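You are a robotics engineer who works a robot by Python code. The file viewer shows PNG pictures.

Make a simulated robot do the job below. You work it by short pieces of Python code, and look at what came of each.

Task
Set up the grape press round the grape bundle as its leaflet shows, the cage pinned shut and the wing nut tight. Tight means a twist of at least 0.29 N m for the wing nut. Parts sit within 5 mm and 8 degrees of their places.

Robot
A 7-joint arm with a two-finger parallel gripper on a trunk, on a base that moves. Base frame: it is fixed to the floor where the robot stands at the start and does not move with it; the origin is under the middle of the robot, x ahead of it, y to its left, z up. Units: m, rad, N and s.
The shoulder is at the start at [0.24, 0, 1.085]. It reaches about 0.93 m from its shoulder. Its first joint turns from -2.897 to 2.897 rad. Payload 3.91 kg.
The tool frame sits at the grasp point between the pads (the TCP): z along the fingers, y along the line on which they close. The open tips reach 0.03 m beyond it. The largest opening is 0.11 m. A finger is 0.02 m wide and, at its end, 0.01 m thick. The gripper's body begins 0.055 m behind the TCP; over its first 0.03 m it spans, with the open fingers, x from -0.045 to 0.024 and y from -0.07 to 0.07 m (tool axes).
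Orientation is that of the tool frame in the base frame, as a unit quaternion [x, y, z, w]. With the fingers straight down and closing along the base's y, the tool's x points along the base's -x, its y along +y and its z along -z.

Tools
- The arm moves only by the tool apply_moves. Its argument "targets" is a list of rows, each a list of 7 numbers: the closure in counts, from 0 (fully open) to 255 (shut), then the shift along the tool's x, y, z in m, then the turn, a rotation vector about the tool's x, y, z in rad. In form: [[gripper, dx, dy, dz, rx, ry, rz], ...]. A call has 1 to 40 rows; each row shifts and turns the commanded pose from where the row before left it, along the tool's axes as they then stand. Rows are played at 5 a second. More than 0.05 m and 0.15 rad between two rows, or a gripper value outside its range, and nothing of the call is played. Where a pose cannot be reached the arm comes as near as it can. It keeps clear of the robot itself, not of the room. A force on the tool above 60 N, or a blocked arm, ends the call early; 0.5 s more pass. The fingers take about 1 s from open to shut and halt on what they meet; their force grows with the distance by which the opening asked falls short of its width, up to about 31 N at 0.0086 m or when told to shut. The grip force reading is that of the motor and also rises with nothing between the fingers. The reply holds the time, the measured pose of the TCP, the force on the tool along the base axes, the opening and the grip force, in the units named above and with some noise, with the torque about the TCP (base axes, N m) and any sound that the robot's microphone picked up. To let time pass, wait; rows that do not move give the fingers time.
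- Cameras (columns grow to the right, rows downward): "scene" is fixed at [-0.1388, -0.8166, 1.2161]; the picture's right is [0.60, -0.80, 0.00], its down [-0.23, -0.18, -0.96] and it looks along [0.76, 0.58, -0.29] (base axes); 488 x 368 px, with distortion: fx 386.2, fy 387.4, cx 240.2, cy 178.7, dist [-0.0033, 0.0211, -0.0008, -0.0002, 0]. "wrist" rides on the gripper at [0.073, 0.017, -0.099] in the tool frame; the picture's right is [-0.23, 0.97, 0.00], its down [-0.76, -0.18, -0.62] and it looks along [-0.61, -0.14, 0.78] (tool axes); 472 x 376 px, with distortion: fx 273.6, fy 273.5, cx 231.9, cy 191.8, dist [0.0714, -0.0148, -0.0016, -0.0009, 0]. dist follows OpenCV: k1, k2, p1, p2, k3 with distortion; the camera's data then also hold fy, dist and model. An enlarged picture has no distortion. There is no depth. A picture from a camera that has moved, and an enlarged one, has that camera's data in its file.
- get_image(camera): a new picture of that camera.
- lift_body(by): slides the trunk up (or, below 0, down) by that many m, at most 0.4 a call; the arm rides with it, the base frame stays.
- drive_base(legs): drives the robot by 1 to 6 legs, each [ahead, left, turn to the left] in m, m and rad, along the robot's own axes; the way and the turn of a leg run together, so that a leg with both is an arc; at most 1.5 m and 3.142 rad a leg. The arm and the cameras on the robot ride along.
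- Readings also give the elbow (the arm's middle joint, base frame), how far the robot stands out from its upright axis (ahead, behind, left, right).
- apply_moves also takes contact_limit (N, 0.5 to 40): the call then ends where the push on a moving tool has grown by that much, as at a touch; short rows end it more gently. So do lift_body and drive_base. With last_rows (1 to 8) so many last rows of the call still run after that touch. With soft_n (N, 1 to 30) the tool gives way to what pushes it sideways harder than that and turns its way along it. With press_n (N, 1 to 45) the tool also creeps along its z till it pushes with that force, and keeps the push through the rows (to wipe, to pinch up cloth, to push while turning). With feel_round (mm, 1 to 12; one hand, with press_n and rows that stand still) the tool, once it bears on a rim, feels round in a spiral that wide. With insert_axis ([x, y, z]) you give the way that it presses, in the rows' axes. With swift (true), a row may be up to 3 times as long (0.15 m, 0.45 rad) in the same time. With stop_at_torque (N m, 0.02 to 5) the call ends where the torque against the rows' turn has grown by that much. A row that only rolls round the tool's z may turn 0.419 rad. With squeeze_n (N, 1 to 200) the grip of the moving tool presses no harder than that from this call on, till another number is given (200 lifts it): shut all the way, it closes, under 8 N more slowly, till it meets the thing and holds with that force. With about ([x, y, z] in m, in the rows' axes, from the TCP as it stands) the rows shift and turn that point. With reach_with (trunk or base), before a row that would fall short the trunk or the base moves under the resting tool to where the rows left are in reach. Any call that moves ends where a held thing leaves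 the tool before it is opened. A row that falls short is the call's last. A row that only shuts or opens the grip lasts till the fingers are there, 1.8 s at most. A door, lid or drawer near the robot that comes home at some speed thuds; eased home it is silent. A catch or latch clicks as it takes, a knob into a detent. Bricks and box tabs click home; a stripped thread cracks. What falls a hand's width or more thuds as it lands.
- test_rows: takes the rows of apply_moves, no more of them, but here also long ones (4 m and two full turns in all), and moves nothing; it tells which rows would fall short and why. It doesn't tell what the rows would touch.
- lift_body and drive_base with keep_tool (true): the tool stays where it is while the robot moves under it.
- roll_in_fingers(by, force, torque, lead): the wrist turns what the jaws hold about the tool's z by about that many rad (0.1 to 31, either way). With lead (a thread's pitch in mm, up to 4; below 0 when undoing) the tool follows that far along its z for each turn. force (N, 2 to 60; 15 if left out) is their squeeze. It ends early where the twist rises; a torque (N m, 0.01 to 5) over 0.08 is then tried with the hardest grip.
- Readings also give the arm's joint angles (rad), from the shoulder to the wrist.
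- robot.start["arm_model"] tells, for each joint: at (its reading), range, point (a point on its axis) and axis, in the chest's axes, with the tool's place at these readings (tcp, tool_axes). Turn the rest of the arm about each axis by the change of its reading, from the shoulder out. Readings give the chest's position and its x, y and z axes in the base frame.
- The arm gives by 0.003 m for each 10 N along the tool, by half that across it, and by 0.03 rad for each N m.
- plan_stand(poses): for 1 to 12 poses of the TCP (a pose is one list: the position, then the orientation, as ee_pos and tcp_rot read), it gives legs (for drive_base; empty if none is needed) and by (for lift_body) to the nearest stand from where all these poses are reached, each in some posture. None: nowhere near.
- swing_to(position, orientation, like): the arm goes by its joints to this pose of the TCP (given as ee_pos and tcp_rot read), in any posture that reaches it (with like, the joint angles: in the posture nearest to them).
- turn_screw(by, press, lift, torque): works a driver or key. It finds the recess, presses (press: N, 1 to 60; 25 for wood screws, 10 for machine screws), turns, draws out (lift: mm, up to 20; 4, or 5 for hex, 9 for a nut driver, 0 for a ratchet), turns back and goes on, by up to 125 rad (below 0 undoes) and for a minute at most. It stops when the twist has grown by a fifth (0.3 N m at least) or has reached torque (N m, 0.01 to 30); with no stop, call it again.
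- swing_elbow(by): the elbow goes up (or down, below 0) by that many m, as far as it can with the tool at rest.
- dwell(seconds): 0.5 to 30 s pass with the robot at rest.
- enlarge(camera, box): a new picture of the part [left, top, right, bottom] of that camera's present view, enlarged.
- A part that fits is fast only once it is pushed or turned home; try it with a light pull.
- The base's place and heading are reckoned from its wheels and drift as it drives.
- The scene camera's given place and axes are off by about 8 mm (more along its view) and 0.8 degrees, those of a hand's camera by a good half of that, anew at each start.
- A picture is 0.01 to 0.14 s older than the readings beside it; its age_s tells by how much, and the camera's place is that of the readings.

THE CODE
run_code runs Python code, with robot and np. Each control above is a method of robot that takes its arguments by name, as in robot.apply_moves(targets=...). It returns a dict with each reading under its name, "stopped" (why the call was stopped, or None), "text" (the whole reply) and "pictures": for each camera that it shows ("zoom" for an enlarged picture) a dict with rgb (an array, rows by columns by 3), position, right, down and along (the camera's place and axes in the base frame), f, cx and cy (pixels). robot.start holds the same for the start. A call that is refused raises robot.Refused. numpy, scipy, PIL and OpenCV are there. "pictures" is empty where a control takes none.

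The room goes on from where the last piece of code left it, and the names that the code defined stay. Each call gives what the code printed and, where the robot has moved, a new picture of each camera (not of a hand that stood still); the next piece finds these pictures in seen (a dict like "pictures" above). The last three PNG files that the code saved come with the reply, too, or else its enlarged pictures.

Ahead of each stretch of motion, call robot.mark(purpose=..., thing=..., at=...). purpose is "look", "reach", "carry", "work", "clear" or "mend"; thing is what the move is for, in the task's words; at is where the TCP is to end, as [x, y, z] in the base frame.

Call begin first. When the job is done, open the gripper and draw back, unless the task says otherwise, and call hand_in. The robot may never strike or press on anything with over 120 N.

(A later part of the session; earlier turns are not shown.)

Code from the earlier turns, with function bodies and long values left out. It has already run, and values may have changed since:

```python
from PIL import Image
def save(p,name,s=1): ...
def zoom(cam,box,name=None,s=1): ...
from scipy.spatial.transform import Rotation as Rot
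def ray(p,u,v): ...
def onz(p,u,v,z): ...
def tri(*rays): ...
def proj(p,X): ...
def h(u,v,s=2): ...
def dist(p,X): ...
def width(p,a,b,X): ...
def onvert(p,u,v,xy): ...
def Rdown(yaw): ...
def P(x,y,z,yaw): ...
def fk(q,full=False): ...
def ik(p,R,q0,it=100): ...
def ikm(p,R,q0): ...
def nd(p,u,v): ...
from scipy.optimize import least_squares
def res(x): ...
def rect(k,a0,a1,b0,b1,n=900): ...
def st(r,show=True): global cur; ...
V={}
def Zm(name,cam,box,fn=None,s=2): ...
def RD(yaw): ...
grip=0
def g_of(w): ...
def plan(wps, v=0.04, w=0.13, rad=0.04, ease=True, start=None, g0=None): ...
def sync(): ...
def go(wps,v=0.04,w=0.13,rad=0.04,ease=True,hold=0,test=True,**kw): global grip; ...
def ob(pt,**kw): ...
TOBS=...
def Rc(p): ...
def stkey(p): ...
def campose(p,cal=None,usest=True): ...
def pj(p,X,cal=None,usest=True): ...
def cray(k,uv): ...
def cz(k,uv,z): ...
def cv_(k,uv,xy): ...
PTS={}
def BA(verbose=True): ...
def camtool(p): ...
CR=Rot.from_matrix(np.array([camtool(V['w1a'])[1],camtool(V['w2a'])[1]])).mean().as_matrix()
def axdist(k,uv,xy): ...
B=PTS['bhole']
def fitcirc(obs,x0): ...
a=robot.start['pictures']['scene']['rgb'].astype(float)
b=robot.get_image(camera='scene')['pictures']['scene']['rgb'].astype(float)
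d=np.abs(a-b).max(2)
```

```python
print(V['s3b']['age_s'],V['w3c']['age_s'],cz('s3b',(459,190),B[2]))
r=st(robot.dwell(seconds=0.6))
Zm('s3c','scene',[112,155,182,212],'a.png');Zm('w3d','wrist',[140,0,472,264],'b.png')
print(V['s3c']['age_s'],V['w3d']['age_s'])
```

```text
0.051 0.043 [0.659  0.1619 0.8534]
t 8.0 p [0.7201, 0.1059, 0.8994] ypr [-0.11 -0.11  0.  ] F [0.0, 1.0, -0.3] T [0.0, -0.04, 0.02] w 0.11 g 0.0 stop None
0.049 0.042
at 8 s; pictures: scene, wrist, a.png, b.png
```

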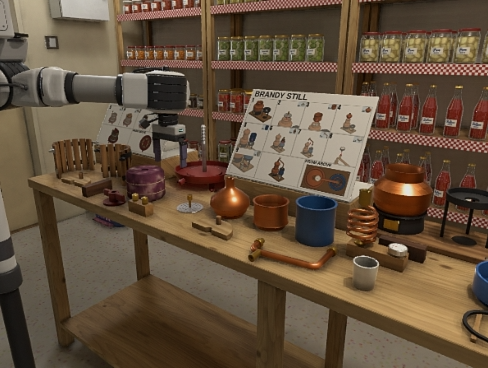

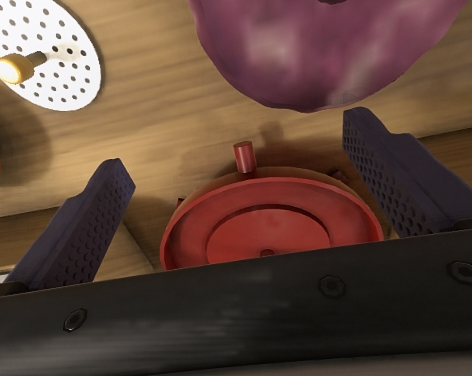

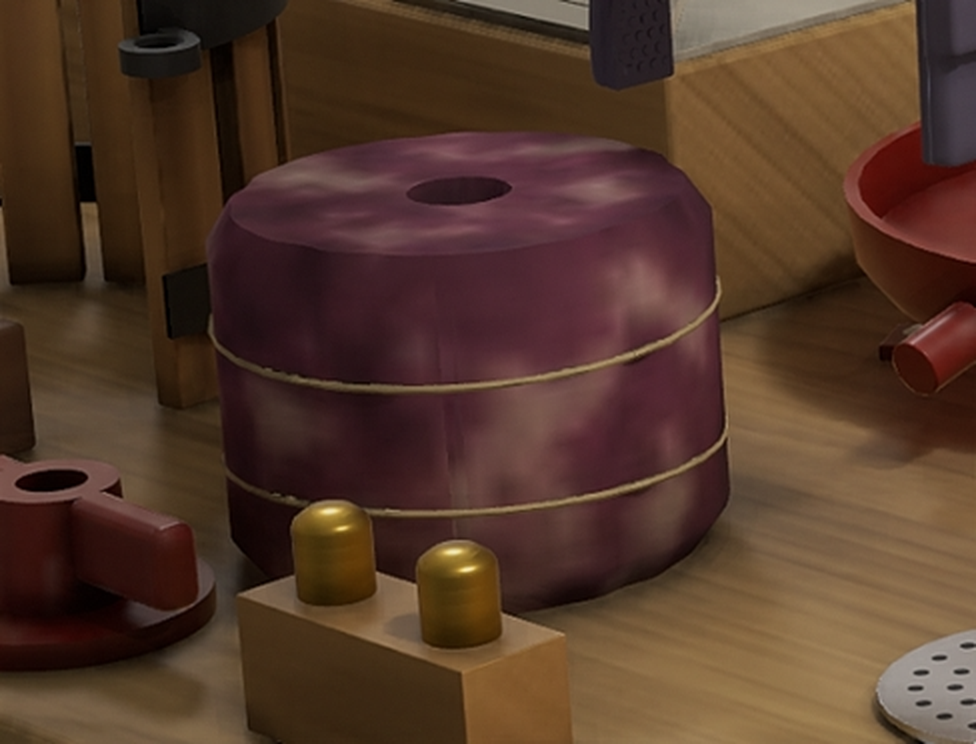

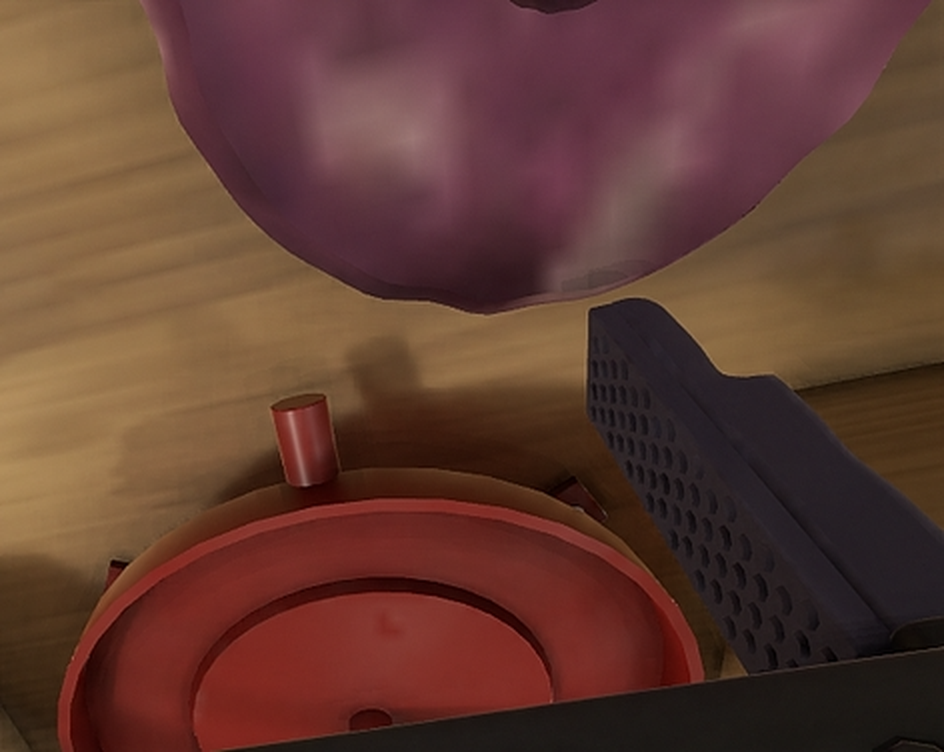

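```python
from PIL import ImageDraw
def circ(c,r,n=72,a0=0,a1=360):
    a=np.radians(np.linspace(a0,a1,n));return np.array(c)+r*np.stack([np.cos(a),np.sin(a),0*a],1)
def overlay(k,lines,fn,s=2,gain=1.3,pts=None):
    p=V[k];im=Image.fromarray(np.clip(p['rgb']*gain,0,255).astype(np.uint8));im=im.resize((im.width*s,im.height*s),Image.LANCZOS);d=ImageDraw.Draw(im)
    cols=[(0,255,0),(0,255,255),(255,255,0),(255,0,255)]
    for i,L in enumerate(lines):
        uv=(pj(p,L)+.5)*s-.5
        if len(uv)>1: d.line([tuple(a) for a in uv],fill=cols[0],width=1)
    if pts is not None:
        for u,v in (pj(p,np.array(pts))+.5)*s-.5: d.line([(u-6,v),(u+6,v)],fill=cols[1]);d.line([(u,v-6),(u,v+6)],fill=cols[1])
    im.save(fn)
C=np.array([0.8853,0.105,0.807])
def tips(p,wd=.11):
    return [p['tcp']+Rot.from_quat(p['rot']).apply([sx*.0097,sy*(wd/2+.0007),.03]) for sx in(1,-1) for sy in (1,-1)]
Bn=np.array([.6645,.1524,.8534])
L=[circ(C,.064),circ(C+[0,0,.0114],.1084),circ(Bn,.0127),circ(Bn,.056)]
overlay('w3a',L,'a.png',pts=tips(V['w3a'])+list(PTS.values()));overlay('s3a',L,'b.png',pts=tips(V['s3a'])+list(PTS.values()))
```

```text
at 8 s; pictures: a.png, b.png
```

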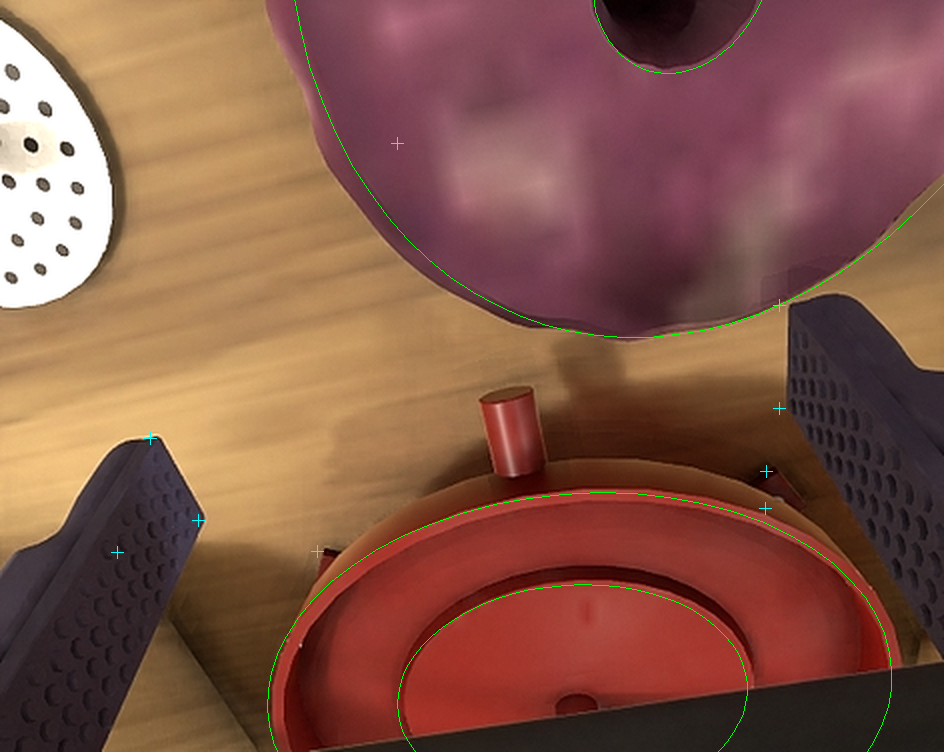

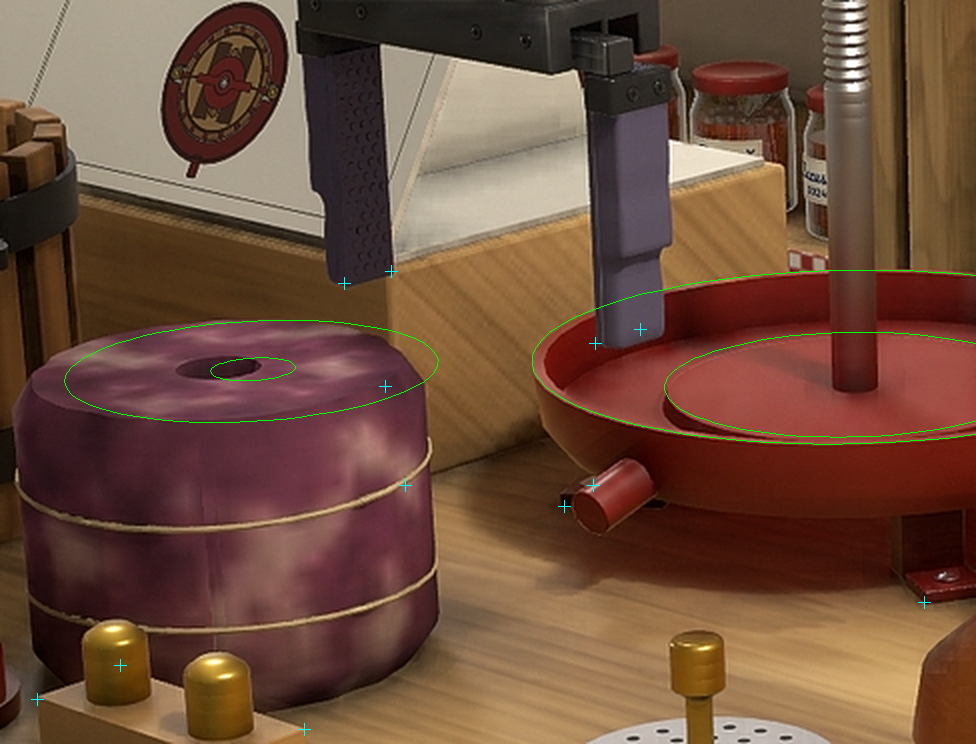

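```python
for k in ['w1a','w2a','w3a','w3b','w3c','w3d']: 
    t,R=camtool(V[k]);print(k,t,np.round(np.degrees(Rot.from_matrix(R@CR.T).as_rotvec()),2),V[k]['position'],V[k]['tcp'])
p=robot.start['pictures']['wrist'];print(camtool(dict(p,tcp=np.array(robot.start['ee_pos']),rot=robot.start['tcp_rot']))[0])
print([cz('w3d',uv,B[2]) for uv in [(510,0),(545,13),(596,0)]])
P_=np.array([cz('w3d',uv,B[2]-.002)[:2] for uv in [(250,215),(330,272),(400,292),(490,306),(560,297),(660,266),(750,205),(850,115)]]);print(P_)
print(np.linalg.norm(P_-[.659,.1619],axis=1))
```

```text
w1a [ 0.0723  0.0167 -0.0988] [ 0.02  0.04 -0.06] [0.4163 0.2595 1.3404] [0.4888 0.2427 1.2417]
w2a [ 0.0734  0.015  -0.0988] [-0.02 -0.04  0.06] [0.5304 0.1399 1.1184] [0.6038 0.1248 1.0196]
w3a [ 0.0725  0.0176 -0.0983] [0.09 0.08 0.01] [0.6477 0.1236 0.9977] [0.7204 0.1059 0.8995]
w3b [ 0.0726  0.0176 -0.0983] [0.08 0.07 0.01] [0.6476 0.1236 0.9977] [0.7204 0.1059 0.8995]
w3c [ 0.0726  0.0176 -0.0983] [0.08 0.07 0.01] [0.6476 0.1236 0.9977] [0.7204 0.1059 0.8995]
w3d [ 0.0724  0.0176 -0.0985] [0.06 0.07 0.03] [0.6475 0.1236 0.9978] [0.7201 0.1059 0.8994]
[ 0.0724  0.0172 -0.0991]
[array([0.6693, 0.1565, 0.8534]), array([0.6721, 0.1613, 0.8534]), array([0.6722, 0.1684, 0.8534])]
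[[0.69   0.1131]
 [0.7026 0.1244]
 [0.709  0.1358]
 [0.7153 0.1512]
 [0.7165 0.1635]
 [0.7148 0.1805]
 [0.7076 0.1943]
 [0.697  0.2076]]
[0.0578 0.0575 0.0564 0.0573 0.0575 0.0588 0.0584 0.0594]
at 8 s; pictures: none, as the robot has not moved
```

```python
robot.mark(purpose='reach',thing='grape bundle',at=[0.698,0.163,0.842])
r=go([((0.7035,0.163,0.892),0)])
Zm('w4a','wrist',[50,0,420,290],'a.png');Zm('s4a','scene',[112,140,192,205],'b.png')
print(camtool(V['w4a'])[0])
Bn=np.array([.6595,.163,.8534]);L=[circ(C,.064),circ(C+[0,0,.0114],.1084),circ(Bn,.0127),circ(Bn,.056),circ(Bn-[0,0,.012],.062)]
overlay('w4a',L,'a.png',pts=tips(V['w4a']));overlay('s4a',L,'b.png',pts=tips(V['s4a']))
```

```text
t 9.0 p [0.7034, 0.1635, 0.8926] ypr [-0.11 -0.11 -0.11] F [0.0, -0.8, -0.6] T [-0.01, -0.01, 0.0] w 0.11 g 0.1 stop None
   err mm [-0.1  0.5  0.6] rot deg [-0.11 -0.11 -0.11] q [0.927, 1.531, -1.677, 2.005, -1.655, 1.492, -2.058] elbow [0.5034, -0.1381, 1.1309]
   joints allow a turn about the tool's z of [5.061, -0.873]
[ 0.0726  0.0171 -0.0994]
at 9 s; pictures: scene, wrist, a.png, b.png
```

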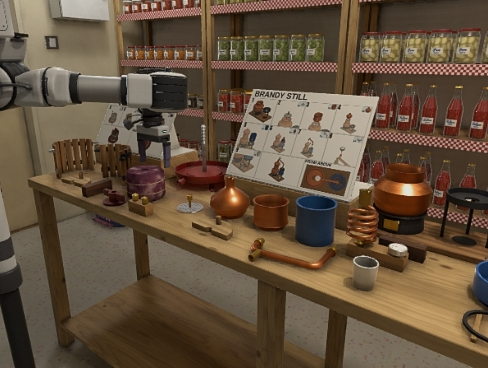

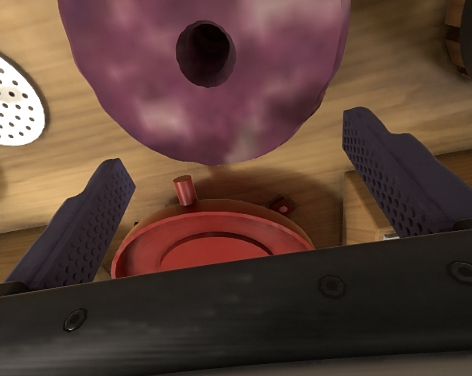

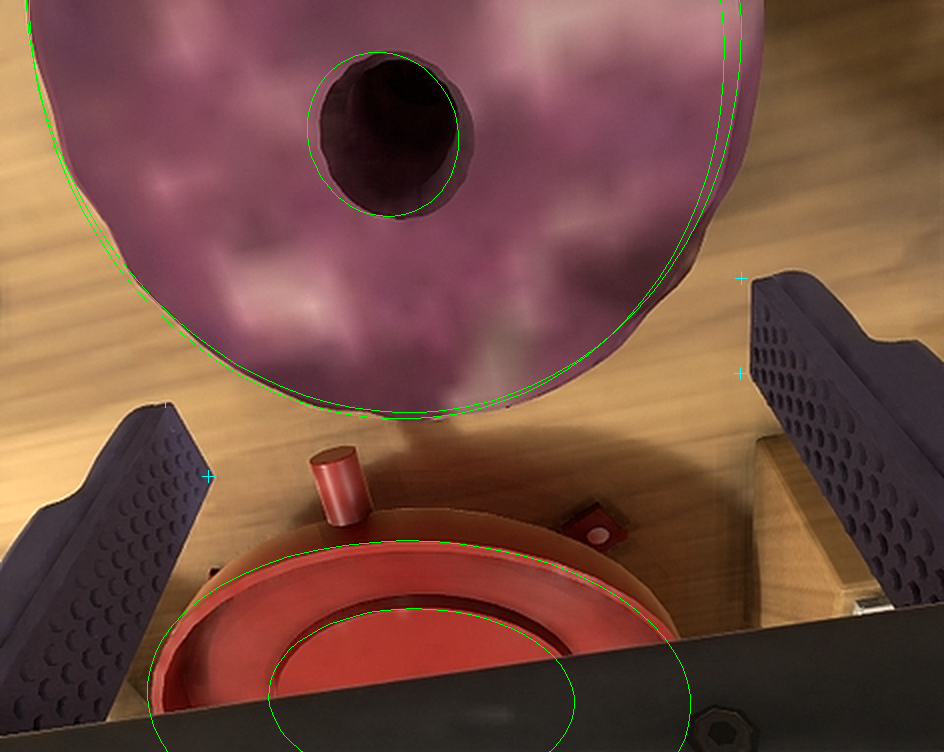

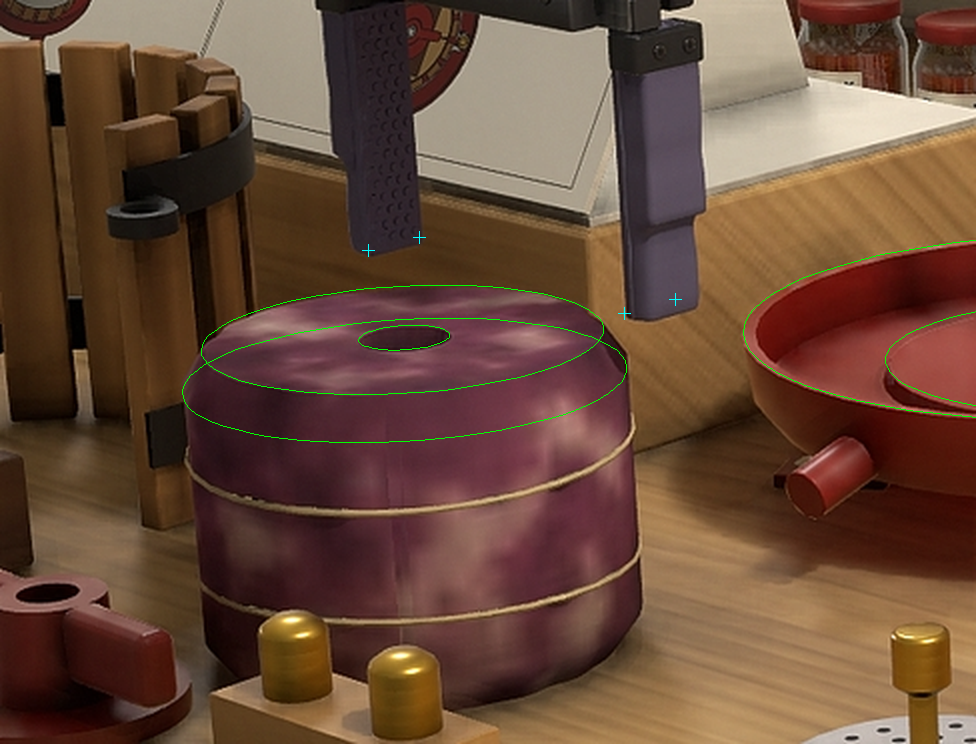

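```python
CT=np.array([0.0726,0.0172,-0.099])
CR=Rot.from_matrix(np.array([camtool(V[k])[1] for k in ['w1a','w2a','w3a','w3d','w4a']])).mean().as_matrix()
def toolpose(p):  # tool pose from a wrist picture's reported camera pose
    R=Rc(p)@CR.T;return np.array(p['position'])-R@CT,Rot.from_matrix(R)
for sk,wk in [('s2a','w2d'),('s3a','w3b'),('s4a','w4a')]:
    t,R=toolpose(V[wk]);V[sk]['tcp']=t;V[sk]['rot']=R.as_quat();V[wk]['tcp']=t;V[wk]['rot']=R.as_quat()
TOBS+=[('s3a',(345,286),(1,1),.11),('s3a',(393,274),(-1,1),.11),('s4a',(369,255),(1,1),.11),('s4a',(421,243),(-1,1),.11),('s4a',(625,317),(1,-1),.11)]
ob('bhole2',w4a=(396,135),s4a=(404,338));ob('screw',w4a=(598,536));ob('footL',w4a=(597,502),w3a=(771,468));ob('boxL',w4a=(757,438));ob('footR',w3a=(326,549))
ob('spout',w4a=(333,456),w3a=(506,395),s4a=(806,492),s3a=(591,510))
BA();print(PTS['bhole2'],PTS['bhole'],PTS['spout'],PTS['footL'],PTS['footR'])
Bn=PTS['bhole2'];L=[circ(Bn,.0127),circ(Bn,.056),circ(Bn-[0,0,.012],.062)]
overlay('w4a',L,'a.png',pts=tips(V['w4a']))
```

```text
tool w2d [ 1.3 -0.2]
  tool w2d [1.7 1.1]
  tool w2e [-0.6 -6.3]
  tool w2e [-0.2 -2.7]
  tool s2a [6.1 0.1]
  tool s2a [ 1.1 -1.5]
  tool s2a [0.8 4.1]
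  tool s3a [1.1 0.8]
  tool s3a [-0.3  0.4]
  tool s4a [ 1.  -3.7]
  tool s4a [ 0.2 -4.9]
  tool s4a [ 0.8 -3.9]
rms 0.5338836503110159
w [ 0.0012 -0.0025  0.0071 -0.0052 -0.0006  0.0008] [0.0004 0.0005 0.0009 0.0016 0.002  0.0024]
s [ 0.0076  0.0087  0.0102 -0.0051  0.0055 -0.0026] [0.003  0.0036 0.003  0.0028 0.0023 0.0024]
f [0.0097 0.0556 0.0299]
(np.float64(0.396), np.float64(0.129), np.float64(1.28)) [-0.0004  0.0006  0.0002  0.      0.0001 -0.0015]
(np.float64(0.416), np.float64(0.26), np.float64(1.34)) [-0.     -0.0005 -0.0001 -0.0004  0.0003 -0.001 ]
(np.float64(0.53), np.float64(0.14), np.float64(1.118)) [ 0.0003  0.0009  0.0001  0.0007 -0.0005  0.0014]
(np.float64(0.631), np.float64(0.181), np.float64(0.992)) [-0.     -0.0005 -0.0001 -0.0003  0.0001 -0.0003]
(np.float64(0.648), np.float64(0.124), np.float64(0.998)) [ 0.0003 -0.0001  0.0004 -0.0001 -0.0005 -0.0001]
[0.6591 0.1633 0.8539] [0.6767 0.1068 0.8536] [0.7593 0.1068 0.793 ] [0.8287 0.1906 0.7589] [0.8253 0.0222 0.7614]
at 9 s; pictures: a.png
```

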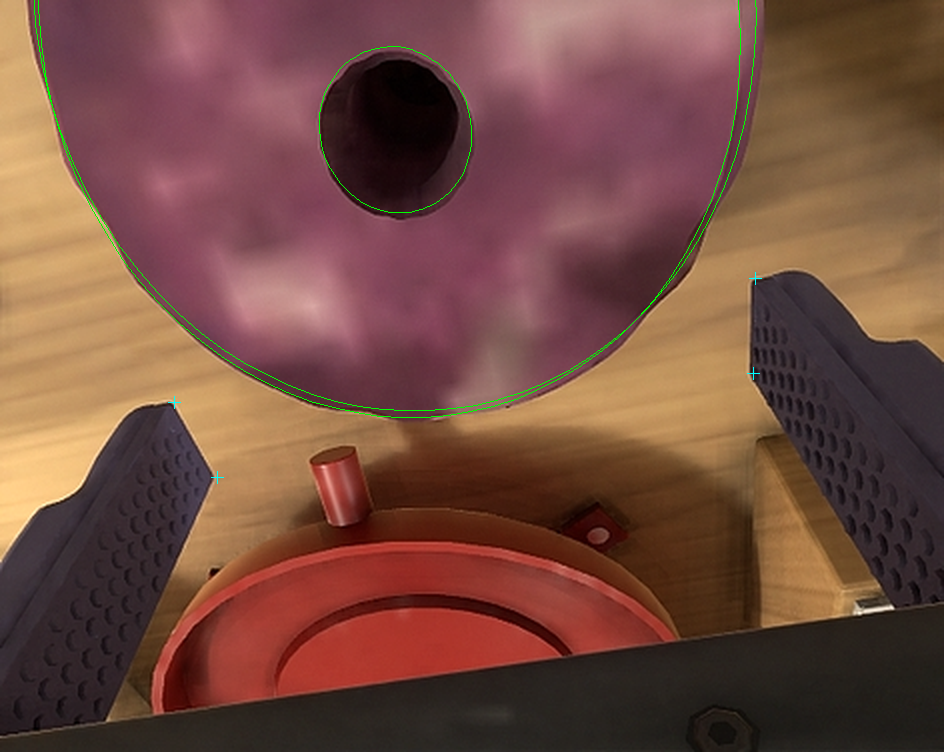

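```python
r=go([((0.7035,0.1635,0.846),0),((0.6987,0.1635,0.842),0)],v=0.012,rad=0.003,contact_limit=6)
Zm('w5a','wrist',[0,0,472,300],'a.png');Zm('s5a','scene',[112,140,192,205],'b.png')
```

```text
t 11.4 p [0.6977, 0.1644, 0.8415] ypr [ 0.   -0.11  0.  ] F [0.3, -0.1, -0.5] T [-0.01, 0.03, -0.01] w 0.11 g 0.2 stop None
   err mm [-1.   0.9 -0.5] rot deg [ 0.   -0.11  0.  ] q [0.929, 1.473, -1.765, 1.997, -1.74, 1.435, -2.053] elbow [0.5023, -0.1374, 1.0994]
   joints allow a turn about the tool's z of [5.236, -0.873]
at 11 s; pictures: scene, wrist, a.png, b.png
```

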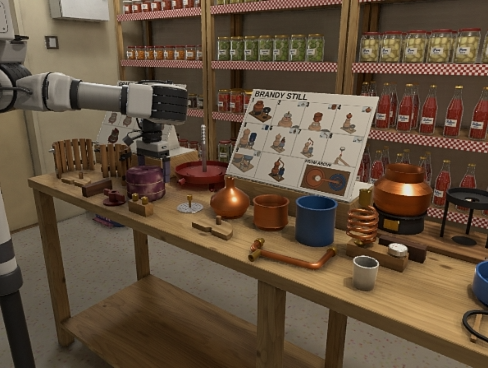

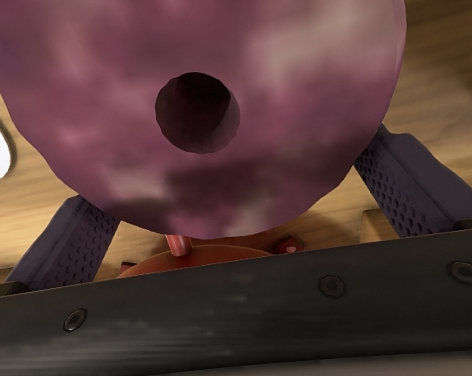

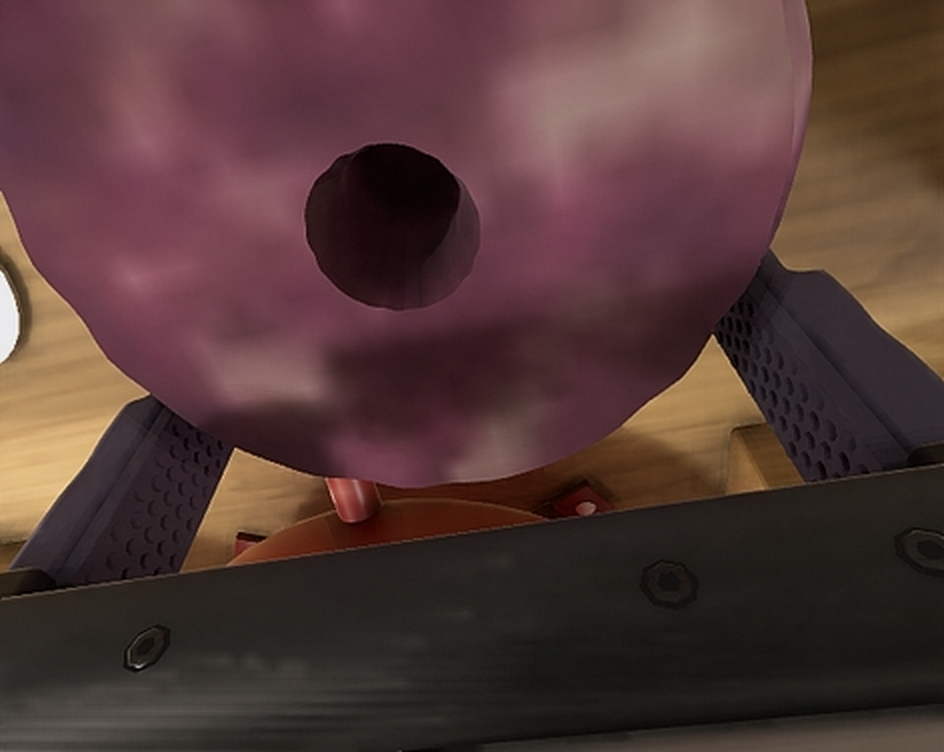

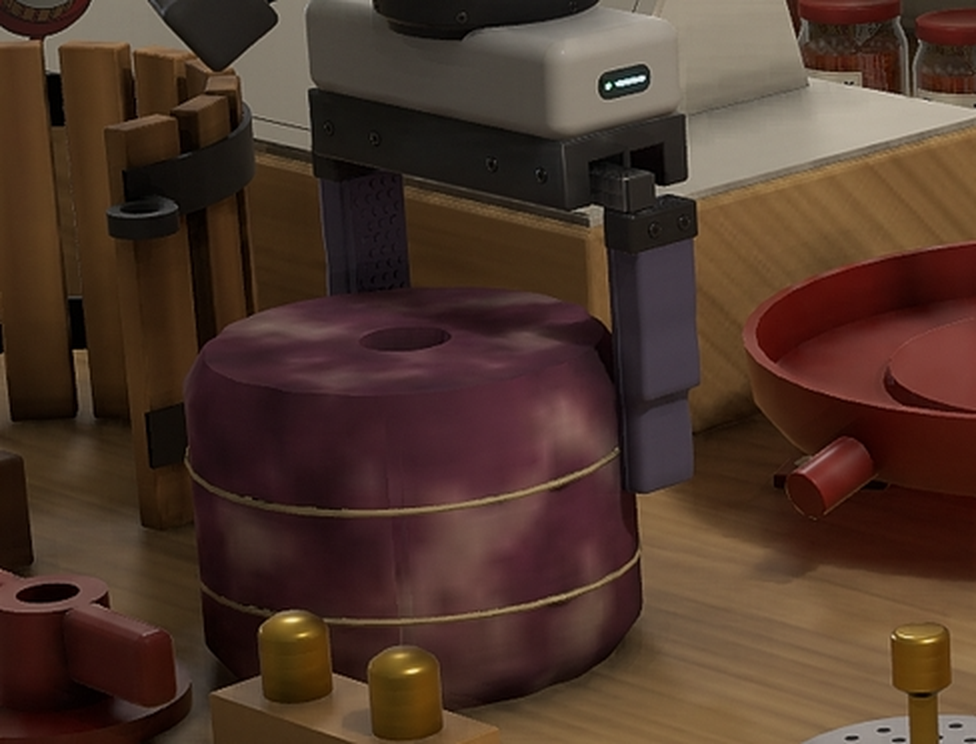

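```python
def setgrip(g,n=1,**kw):
    global grip
    r=st(robot.apply_moves(targets=[[int(g),0,0,0,0,0,0]]*n,**kw));grip=g;return r
r=setgrip(38,3)
Zm('w5b','wrist',[0,0,472,300],'a.png')
```

```text
t 12.4 p [0.6979, 0.1645, 0.8415] ypr [ 0.   -0.23  0.  ] F [-1.0, 1.4, 0.2] T [-0.12, -0.25, 0.02] w 0.1061 g 31.2 stop None
at 12 s; pictures: scene, wrist, a.png
```

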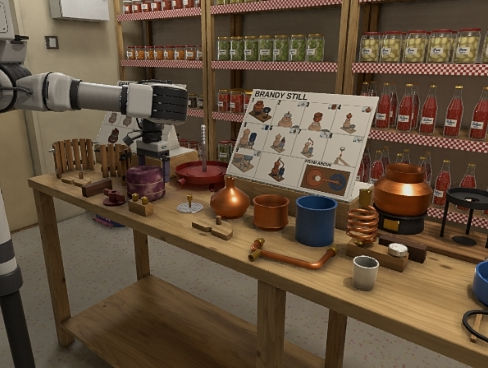

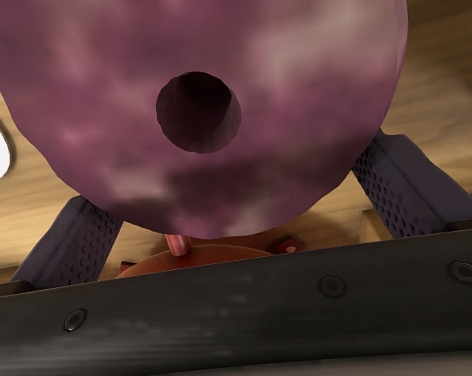

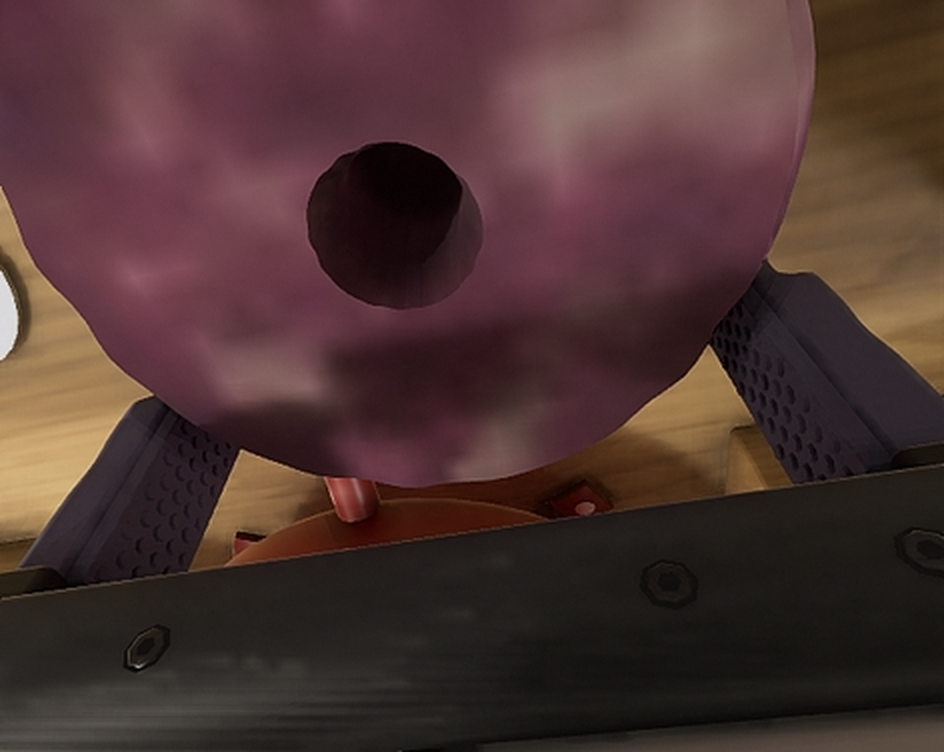

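```python
robot.mark(purpose='carry',thing='grape bundle',at=[0.924,0.105,0.89])
r=go([((0.6987,0.1635,0.86),0)],v=0.008,hold=2)
Zm('w6a','wrist',[0,0,472,300],'a.png');Zm('s6a','scene',[112,140,192,205],'b.png')
```

```text
t 13.8 p [0.6986, 0.164, 0.86] ypr [-0.   -0.11  0.23] F [0.2, 0.4, -7.7] T [-0.04, -0.33, 0.0] w 0.1061 g 30.7 stop None
   err mm [-0.1  0.5  0. ] rot deg [ 0.23 -0.11  0.  ] q [0.932, 1.497, -1.731, 2.009, -1.707, 1.452, -2.053] elbow [0.5033, -0.1371, 1.1136]
   mean force [0.43, -0.24, -8.46]
   joints allow a turn about the tool's z of [5.236, -0.873]
at 14 s; pictures: scene, wrist, a.png, b.png
```

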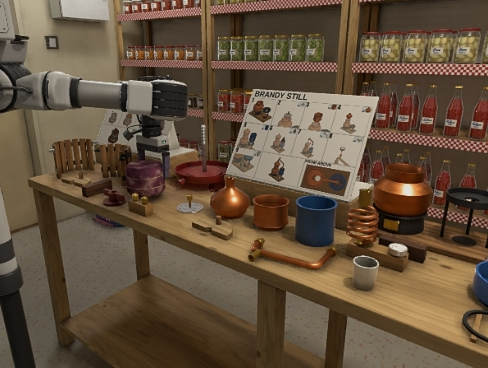

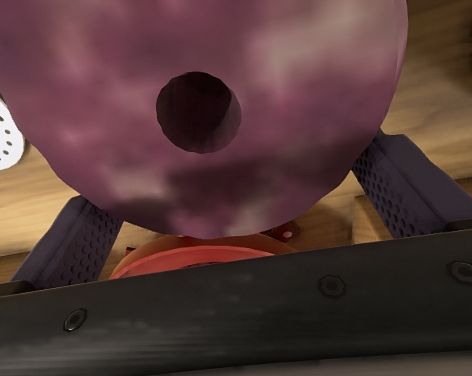

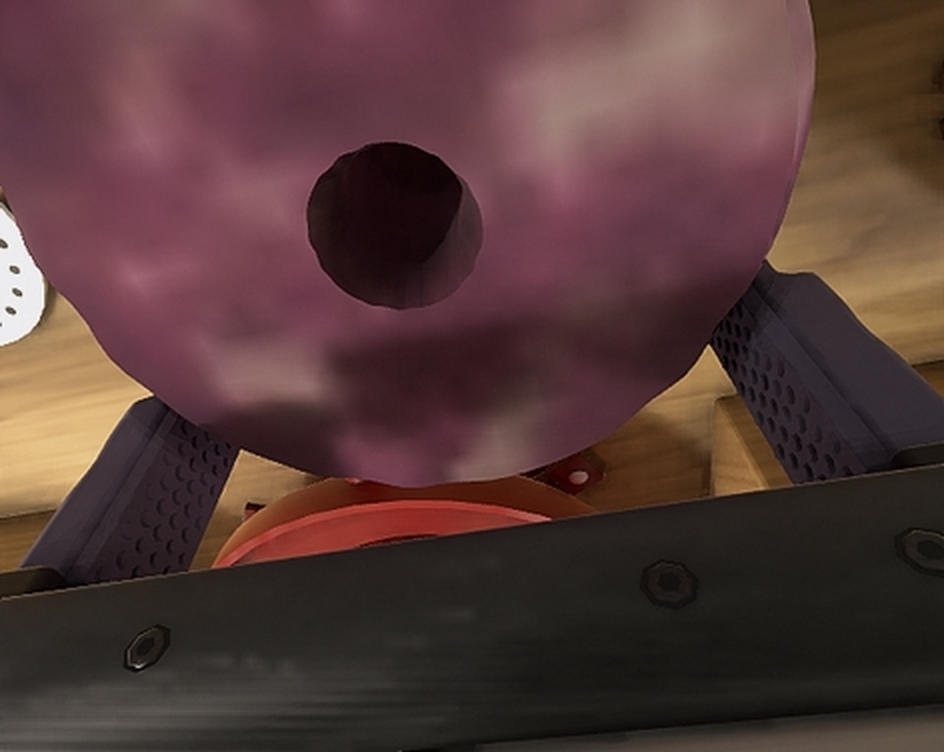

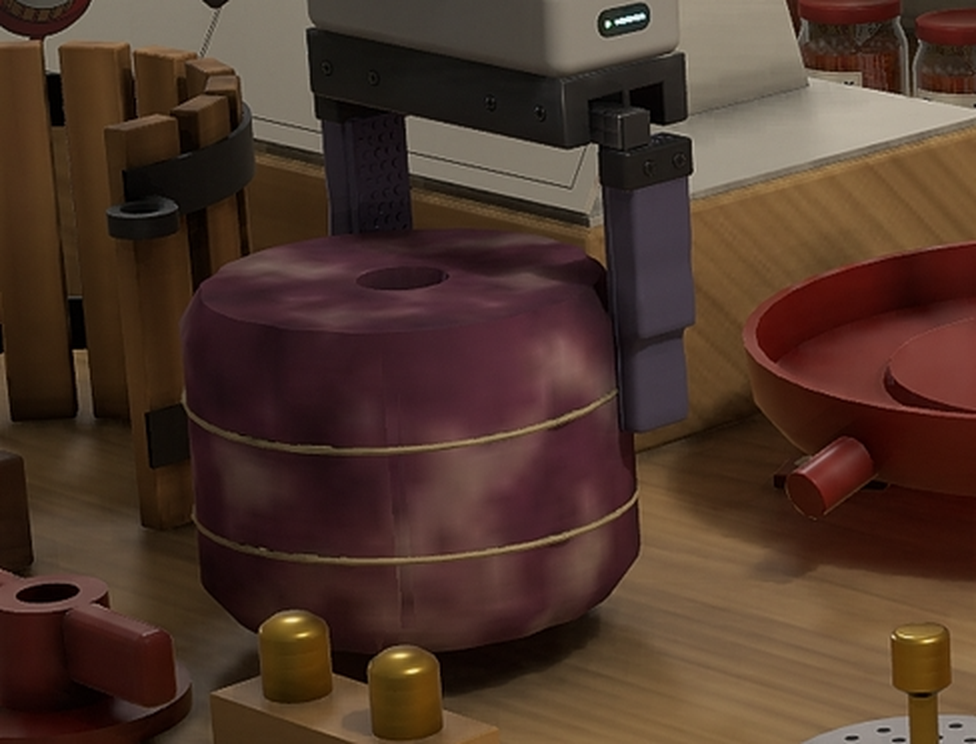

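```python
def fitcirc(obs,x0,fixz=False):
    def res(x):
        out=[]
        for k,l in obs.items():
            uvs=pj(V[k],circ(x[:3],x[3],720))
            for uv in l:
                d=uvs-h(*uv);i=np.argmin((d**2).sum(1));t=uvs[(i+1)%719]-uvs[i-1];t/=np.linalg.norm(t)
                out.append(d[i][0]*t[1]-d[i][1]*t[0])
        if fixz: out.append((x[2]-x0[2])*1e4)
        return np.array(out)
    s=least_squares(res,x0,loss='soft_l1',x_scale=.001,diff_step=1e-5);return s.x,np.round(s.fun*2,1)
D=fitcirc({'W_p':[(253,400),(673,385),(470,243),(300,296),(620,288),(330,505),(600,499),(420,538)],'w1c':[(345,315),(679,315),(500,189),(400,222),(620,220),(420,413),(610,411)],'w2b':[(353,480),(739,465),(550,342),(420,382),(680,378),(400,561)],'w3a':[(405,705),(752,690),(590,580)],'S_press':[(355,512),(708,505),(450,465),(600,463)]},[.885,.105,.807,.064]);print(D)
Rm=fitcirc({'W_p':[(104,425),(833,390),(480,150),(200,575),(740,555)],'w1c':[(219,320),(797,320),(500,111),(330,482),(690,483)],'w2b':[(212,490),(891,465),(560,254)],'w3a':[(273,700),(600,488)],'S_press':[(500,403),(500,562),(235,480)]},[.885,.105,.818,.11]);print(Rm)
C=D[0][:3].copy()
for k,uv in [('S_press',(510,480)),('S_press',(552,480)),('S_press',(503,240)),('S_press',(545,240)),('w1c',(492,320)),('w1c',(530,320)),('w1c',(463,665)),('w1c',(512,665)),('w2b',(524,500)),('w2b',(570,500))]: print(k,round(axdist(k,uv,C),4))
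ztop=cv_('S_press',(520,47),C)[2];print('top',ztop,'thread low',cv_('S_press',(524,226),C)[2])
t,R=toolpose(V['w6a']);hc=fitcirc({'w6a':[(307,215),(482,230),(390,142),(400,309),(335,163),(455,293)]},[.66,.164,t[2]+.012,.0127],True);print(hc,hc[0][:3]-t)
```

```text
(array([0.8861, 0.1063, 0.8062, 0.0642]), array([-0.2, -0.2,  1.8,  9.6, -2.4, -7.5,  3. , -0.2, -0.9,  2.2,  0.5, -4. ,  2.3,  0.8, -1.3,  1.1, -1.7,  0.5, -1.6, -5.2, -0.1, -1.4, -1.2,  1.4,  0.9,
        3.2,  3.4,  0.9]))
(array([0.8861, 0.1061, 0.8181, 0.1092]), array([  0.4,   0.4,   0.2, -11.3,  -0. ,   1.1,   1.7,  -1.4,   1.7,  -3.6,   1.6,   0.8,  -0.5,  -1.1,   0.9,  -0. ,  -1.9,  -2.7]))
S_press -0.0075
S_press 0.008
S_press -0.0077
S_press 0.0074
w1c 0.0071
w1c -0.0075
w1c 0.0078
w1c -0.0078
w2b 0.0079
w2b -0.0071
top 0.977202824591144 thread low 0.9122670686561576
(array([0.6602, 0.1636, 0.8708, 0.0128]), array([ 0.5, -0.9,  0.9, -0.7, -1.1,  1.3,  0. ])) [-0.0384  0.0001  0.012 ]
at 14 s; pictures: none, as the robot has not moved
```

```python
r=go([((0.72,0.15,0.96),0),((0.80,0.125,1.082),0),((0.9244,0.1062,1.082),0),((0.9244,0.1062,1.068),0)],v=0.03,rad=0.05,hold=1)
Zm('w7a','wrist',[100,20,300,180],'a.png');Zm('s7a','scene',[165,70,245,140],'b.png')
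t,R=toolpose(V['w7a']);print(t)
```

```text
t 17.9 p [0.9228, 0.1052, 1.0684] ypr [0. 0. 0.] F [-0.1, -0.1, -7.8] T [0.04, -0.33, -0.01] w 0.1061 g 31.4 stop None
   err mm [-1.6 -1.   0.4] rot deg [0. 0. 0.] q [0.506, 1.749, -1.496, 0.925, -1.473, 1.737, -2.71] elbow [0.5835, -0.0111, 1.2116]
   joints allow a turn about the tool's z of [5.76, -0.175]
[0.9236 0.1052 1.068 ]
at 18 s; pictures: scene, wrist, a.png, b.png
```

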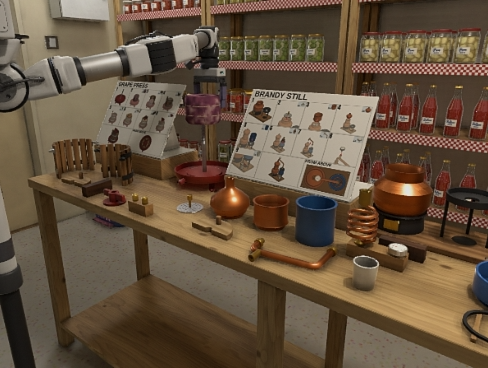

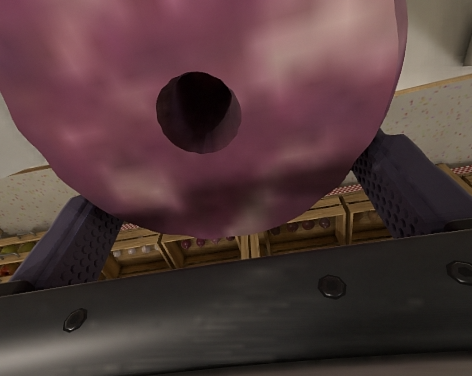

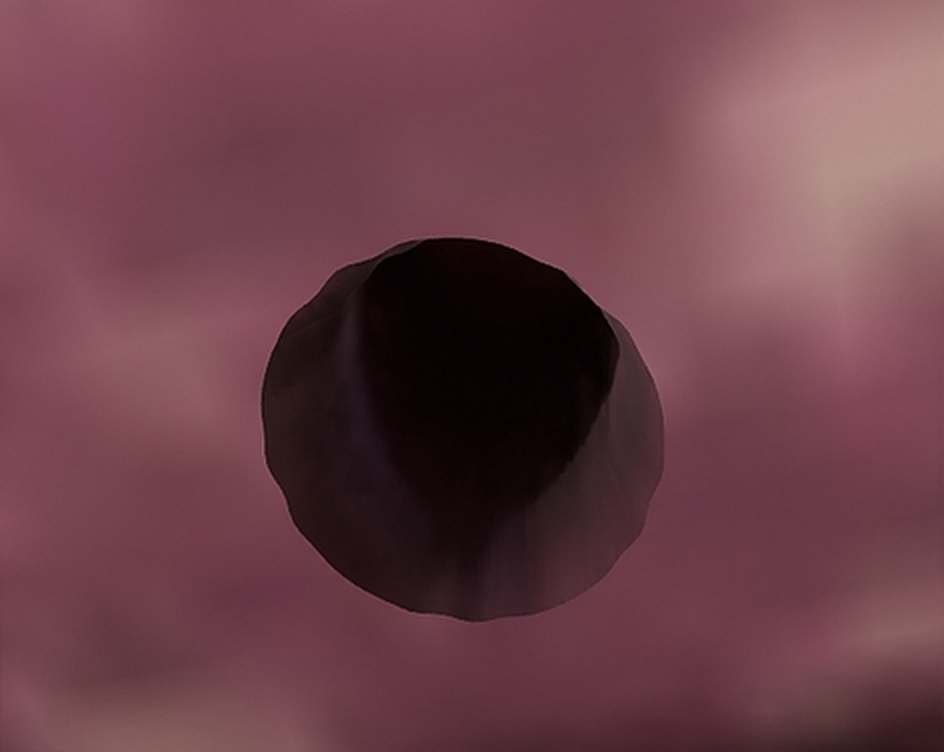

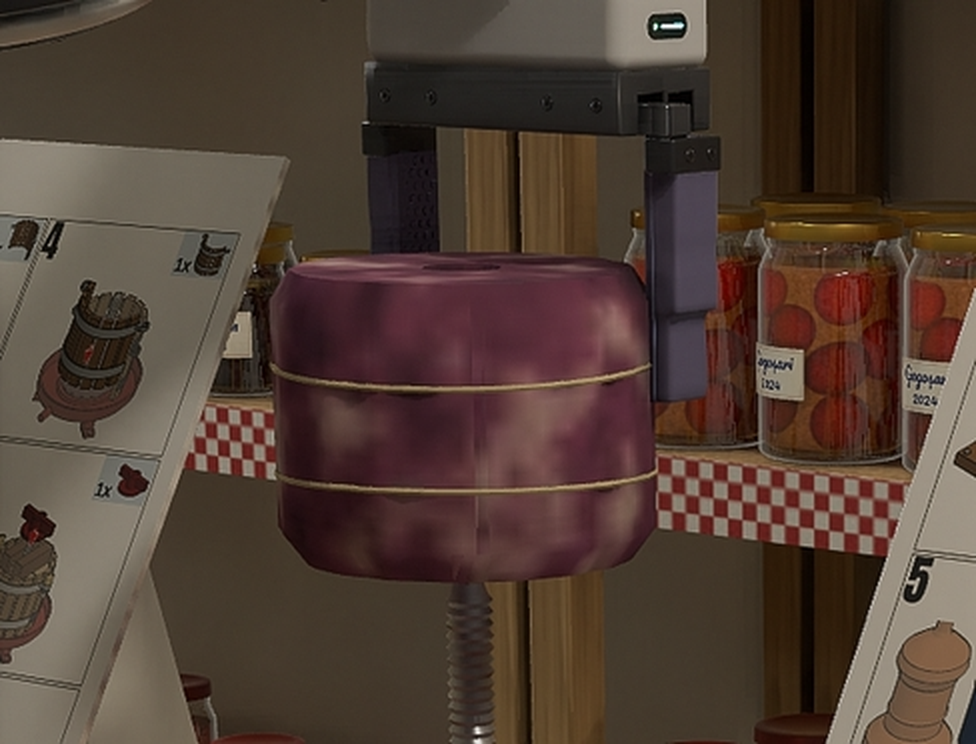

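```python
r=go([((0.9250,0.1068,1.04),0)],v=0.01,contact_limit=5)
if not r['stopped']:
    r=go([((0.9250,0.1068,0.94),0)],v=0.02)
Zm('w8a','wrist',[60,0,340,220],'a.png');Zm('s8a','scene',[165,110,245,190],'b.png')
t,R=toolpose(V['w8a']);print(t)
```

```text
t 19.7 p [0.9253, 0.106, 1.0408] ypr [-0.11  0.23  0.11] F [-0.5, 0.0, -8.2] T [-0.01, -0.35, 0.03] w 0.1061 g 30.7 stop None
   err mm [ 0.3 -0.8  0.8] rot deg [ 0.11  0.23 -0.11] q [0.515, 1.71, -1.513, 0.949, -1.487, 1.7, -2.698] elbow [0.5874, -0.0158, 1.1967]
   joints allow a turn about the tool's z of [5.76, -0.175]
t 21.4 p [0.9244, 0.1063, 0.9401] ypr [-0.11  0.11  0.11] F [-0.3, 0.3, -8.5] T [0.03, -0.32, 0.01] w 0.1061 g 30.9 stop None
   err mm [-0.6 -0.5  0.1] rot deg [ 0.11  0.11 -0.11] q [0.539, 1.58, -1.585, 1.009, -1.553, 1.564, -2.676] elbow [0.5875, -0.0228, 1.1475]
   joints allow a turn about the tool's z of [5.585, -0.175]
[0.9241 0.1049 0.9386]
at 21 s; pictures: scene, wrist, a.png, b.png
```

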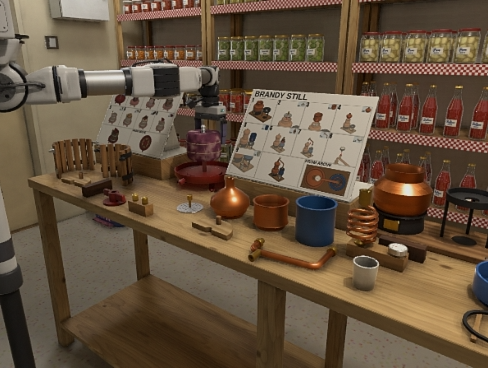

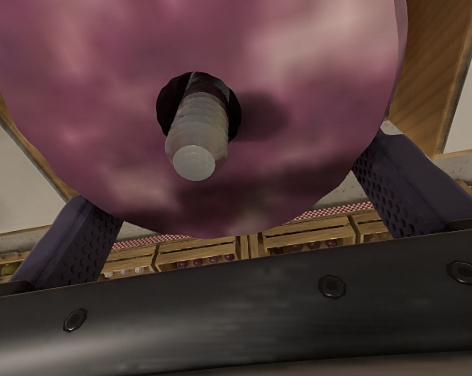

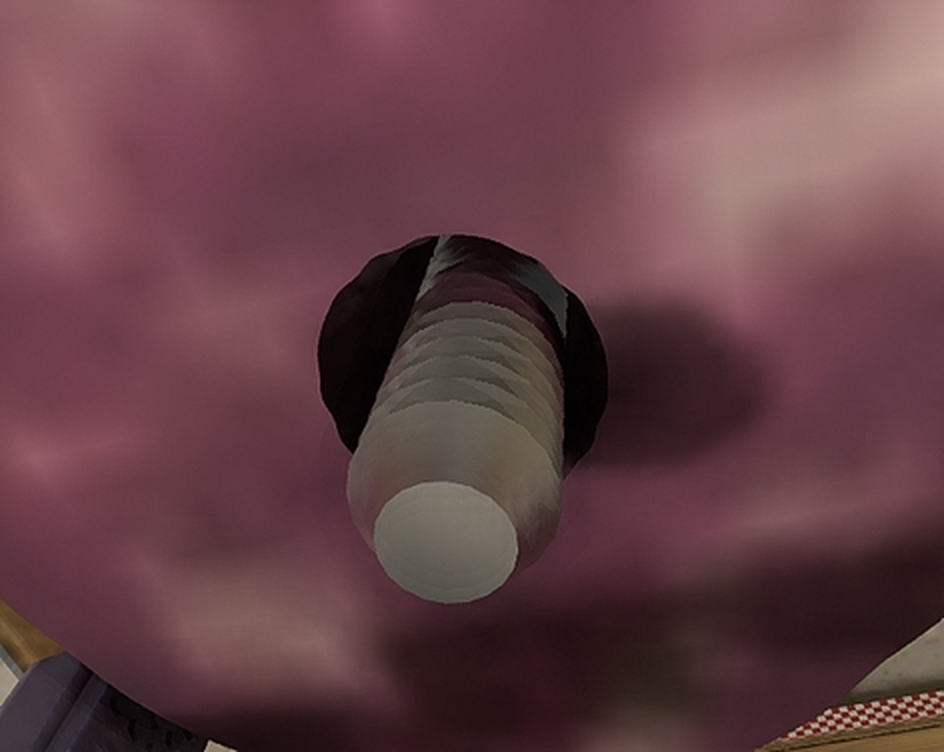

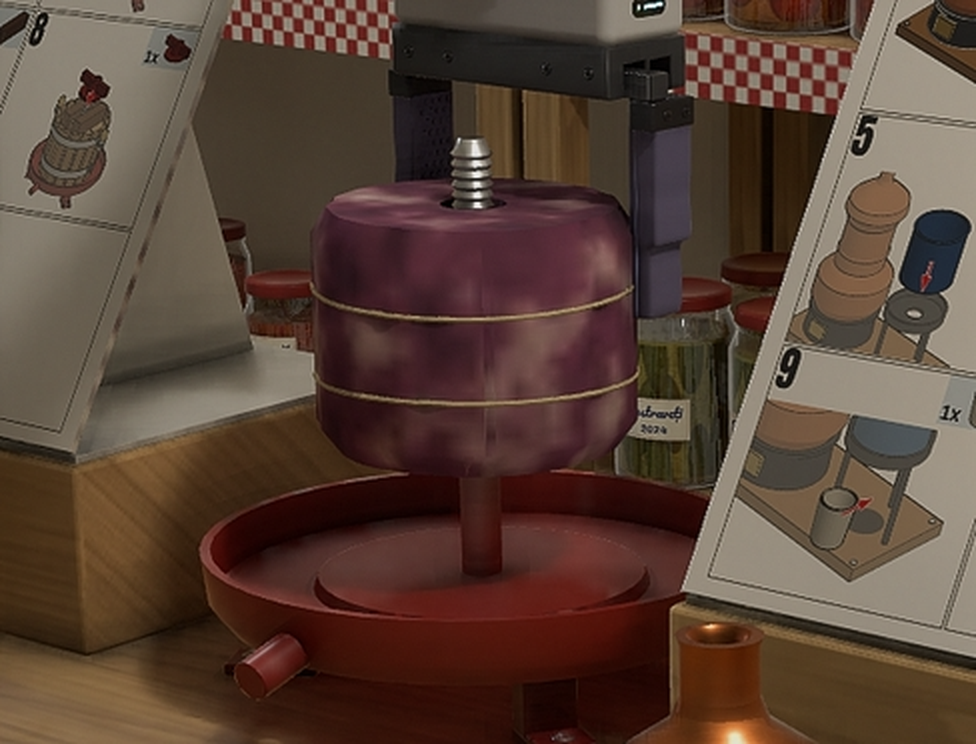

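```python
t,R=toolpose(V['w8a'])
tip=tri(cray('w8a',(446,541)),cray('s8a',(469,139)));print(tip)
tp=fitcirc({'w8a':[(374,540),(518,545),(446,481),(446,603)]},[.886,.106,.977,.0045],True);print(tp)
hc=fitcirc({'w8a':[(318,355),(608,380),(455,235),(350,440),(585,455),(350,272)]},[.886,.106,t[2]+.012,.0127],True);print(hc,hc[0][:3]-t, R.as_rotvec())
print(cur['ee_pos'],t,Zm('tmp','wrist',[0,0,100,80])['position'],V['w8a']['position'])
```

```text
(array([0.8855, 0.1065, 0.9768]), [0.0003, 0.0003])
(array([0.8859, 0.1063, 0.977 , 0.0048]), array([-0.2, -0.2,  0.3,  0.3, -0. ]))
(array([0.8856, 0.1051, 0.9506, 0.0128]), array([ 0.8, -0. , -2.8, -4.7,  1. ,  3.1, -0. ])) [-0.0385  0.0002  0.012 ] [-0.0014 -3.1408 -0.0021]
[0.9244, 0.1063, 0.9401] [0.9241 0.1049 0.9386] [0.8516 0.122  1.0377] [0.8516 0.122  1.0377]
at 21 s; pictures: 105_zoom.png
```

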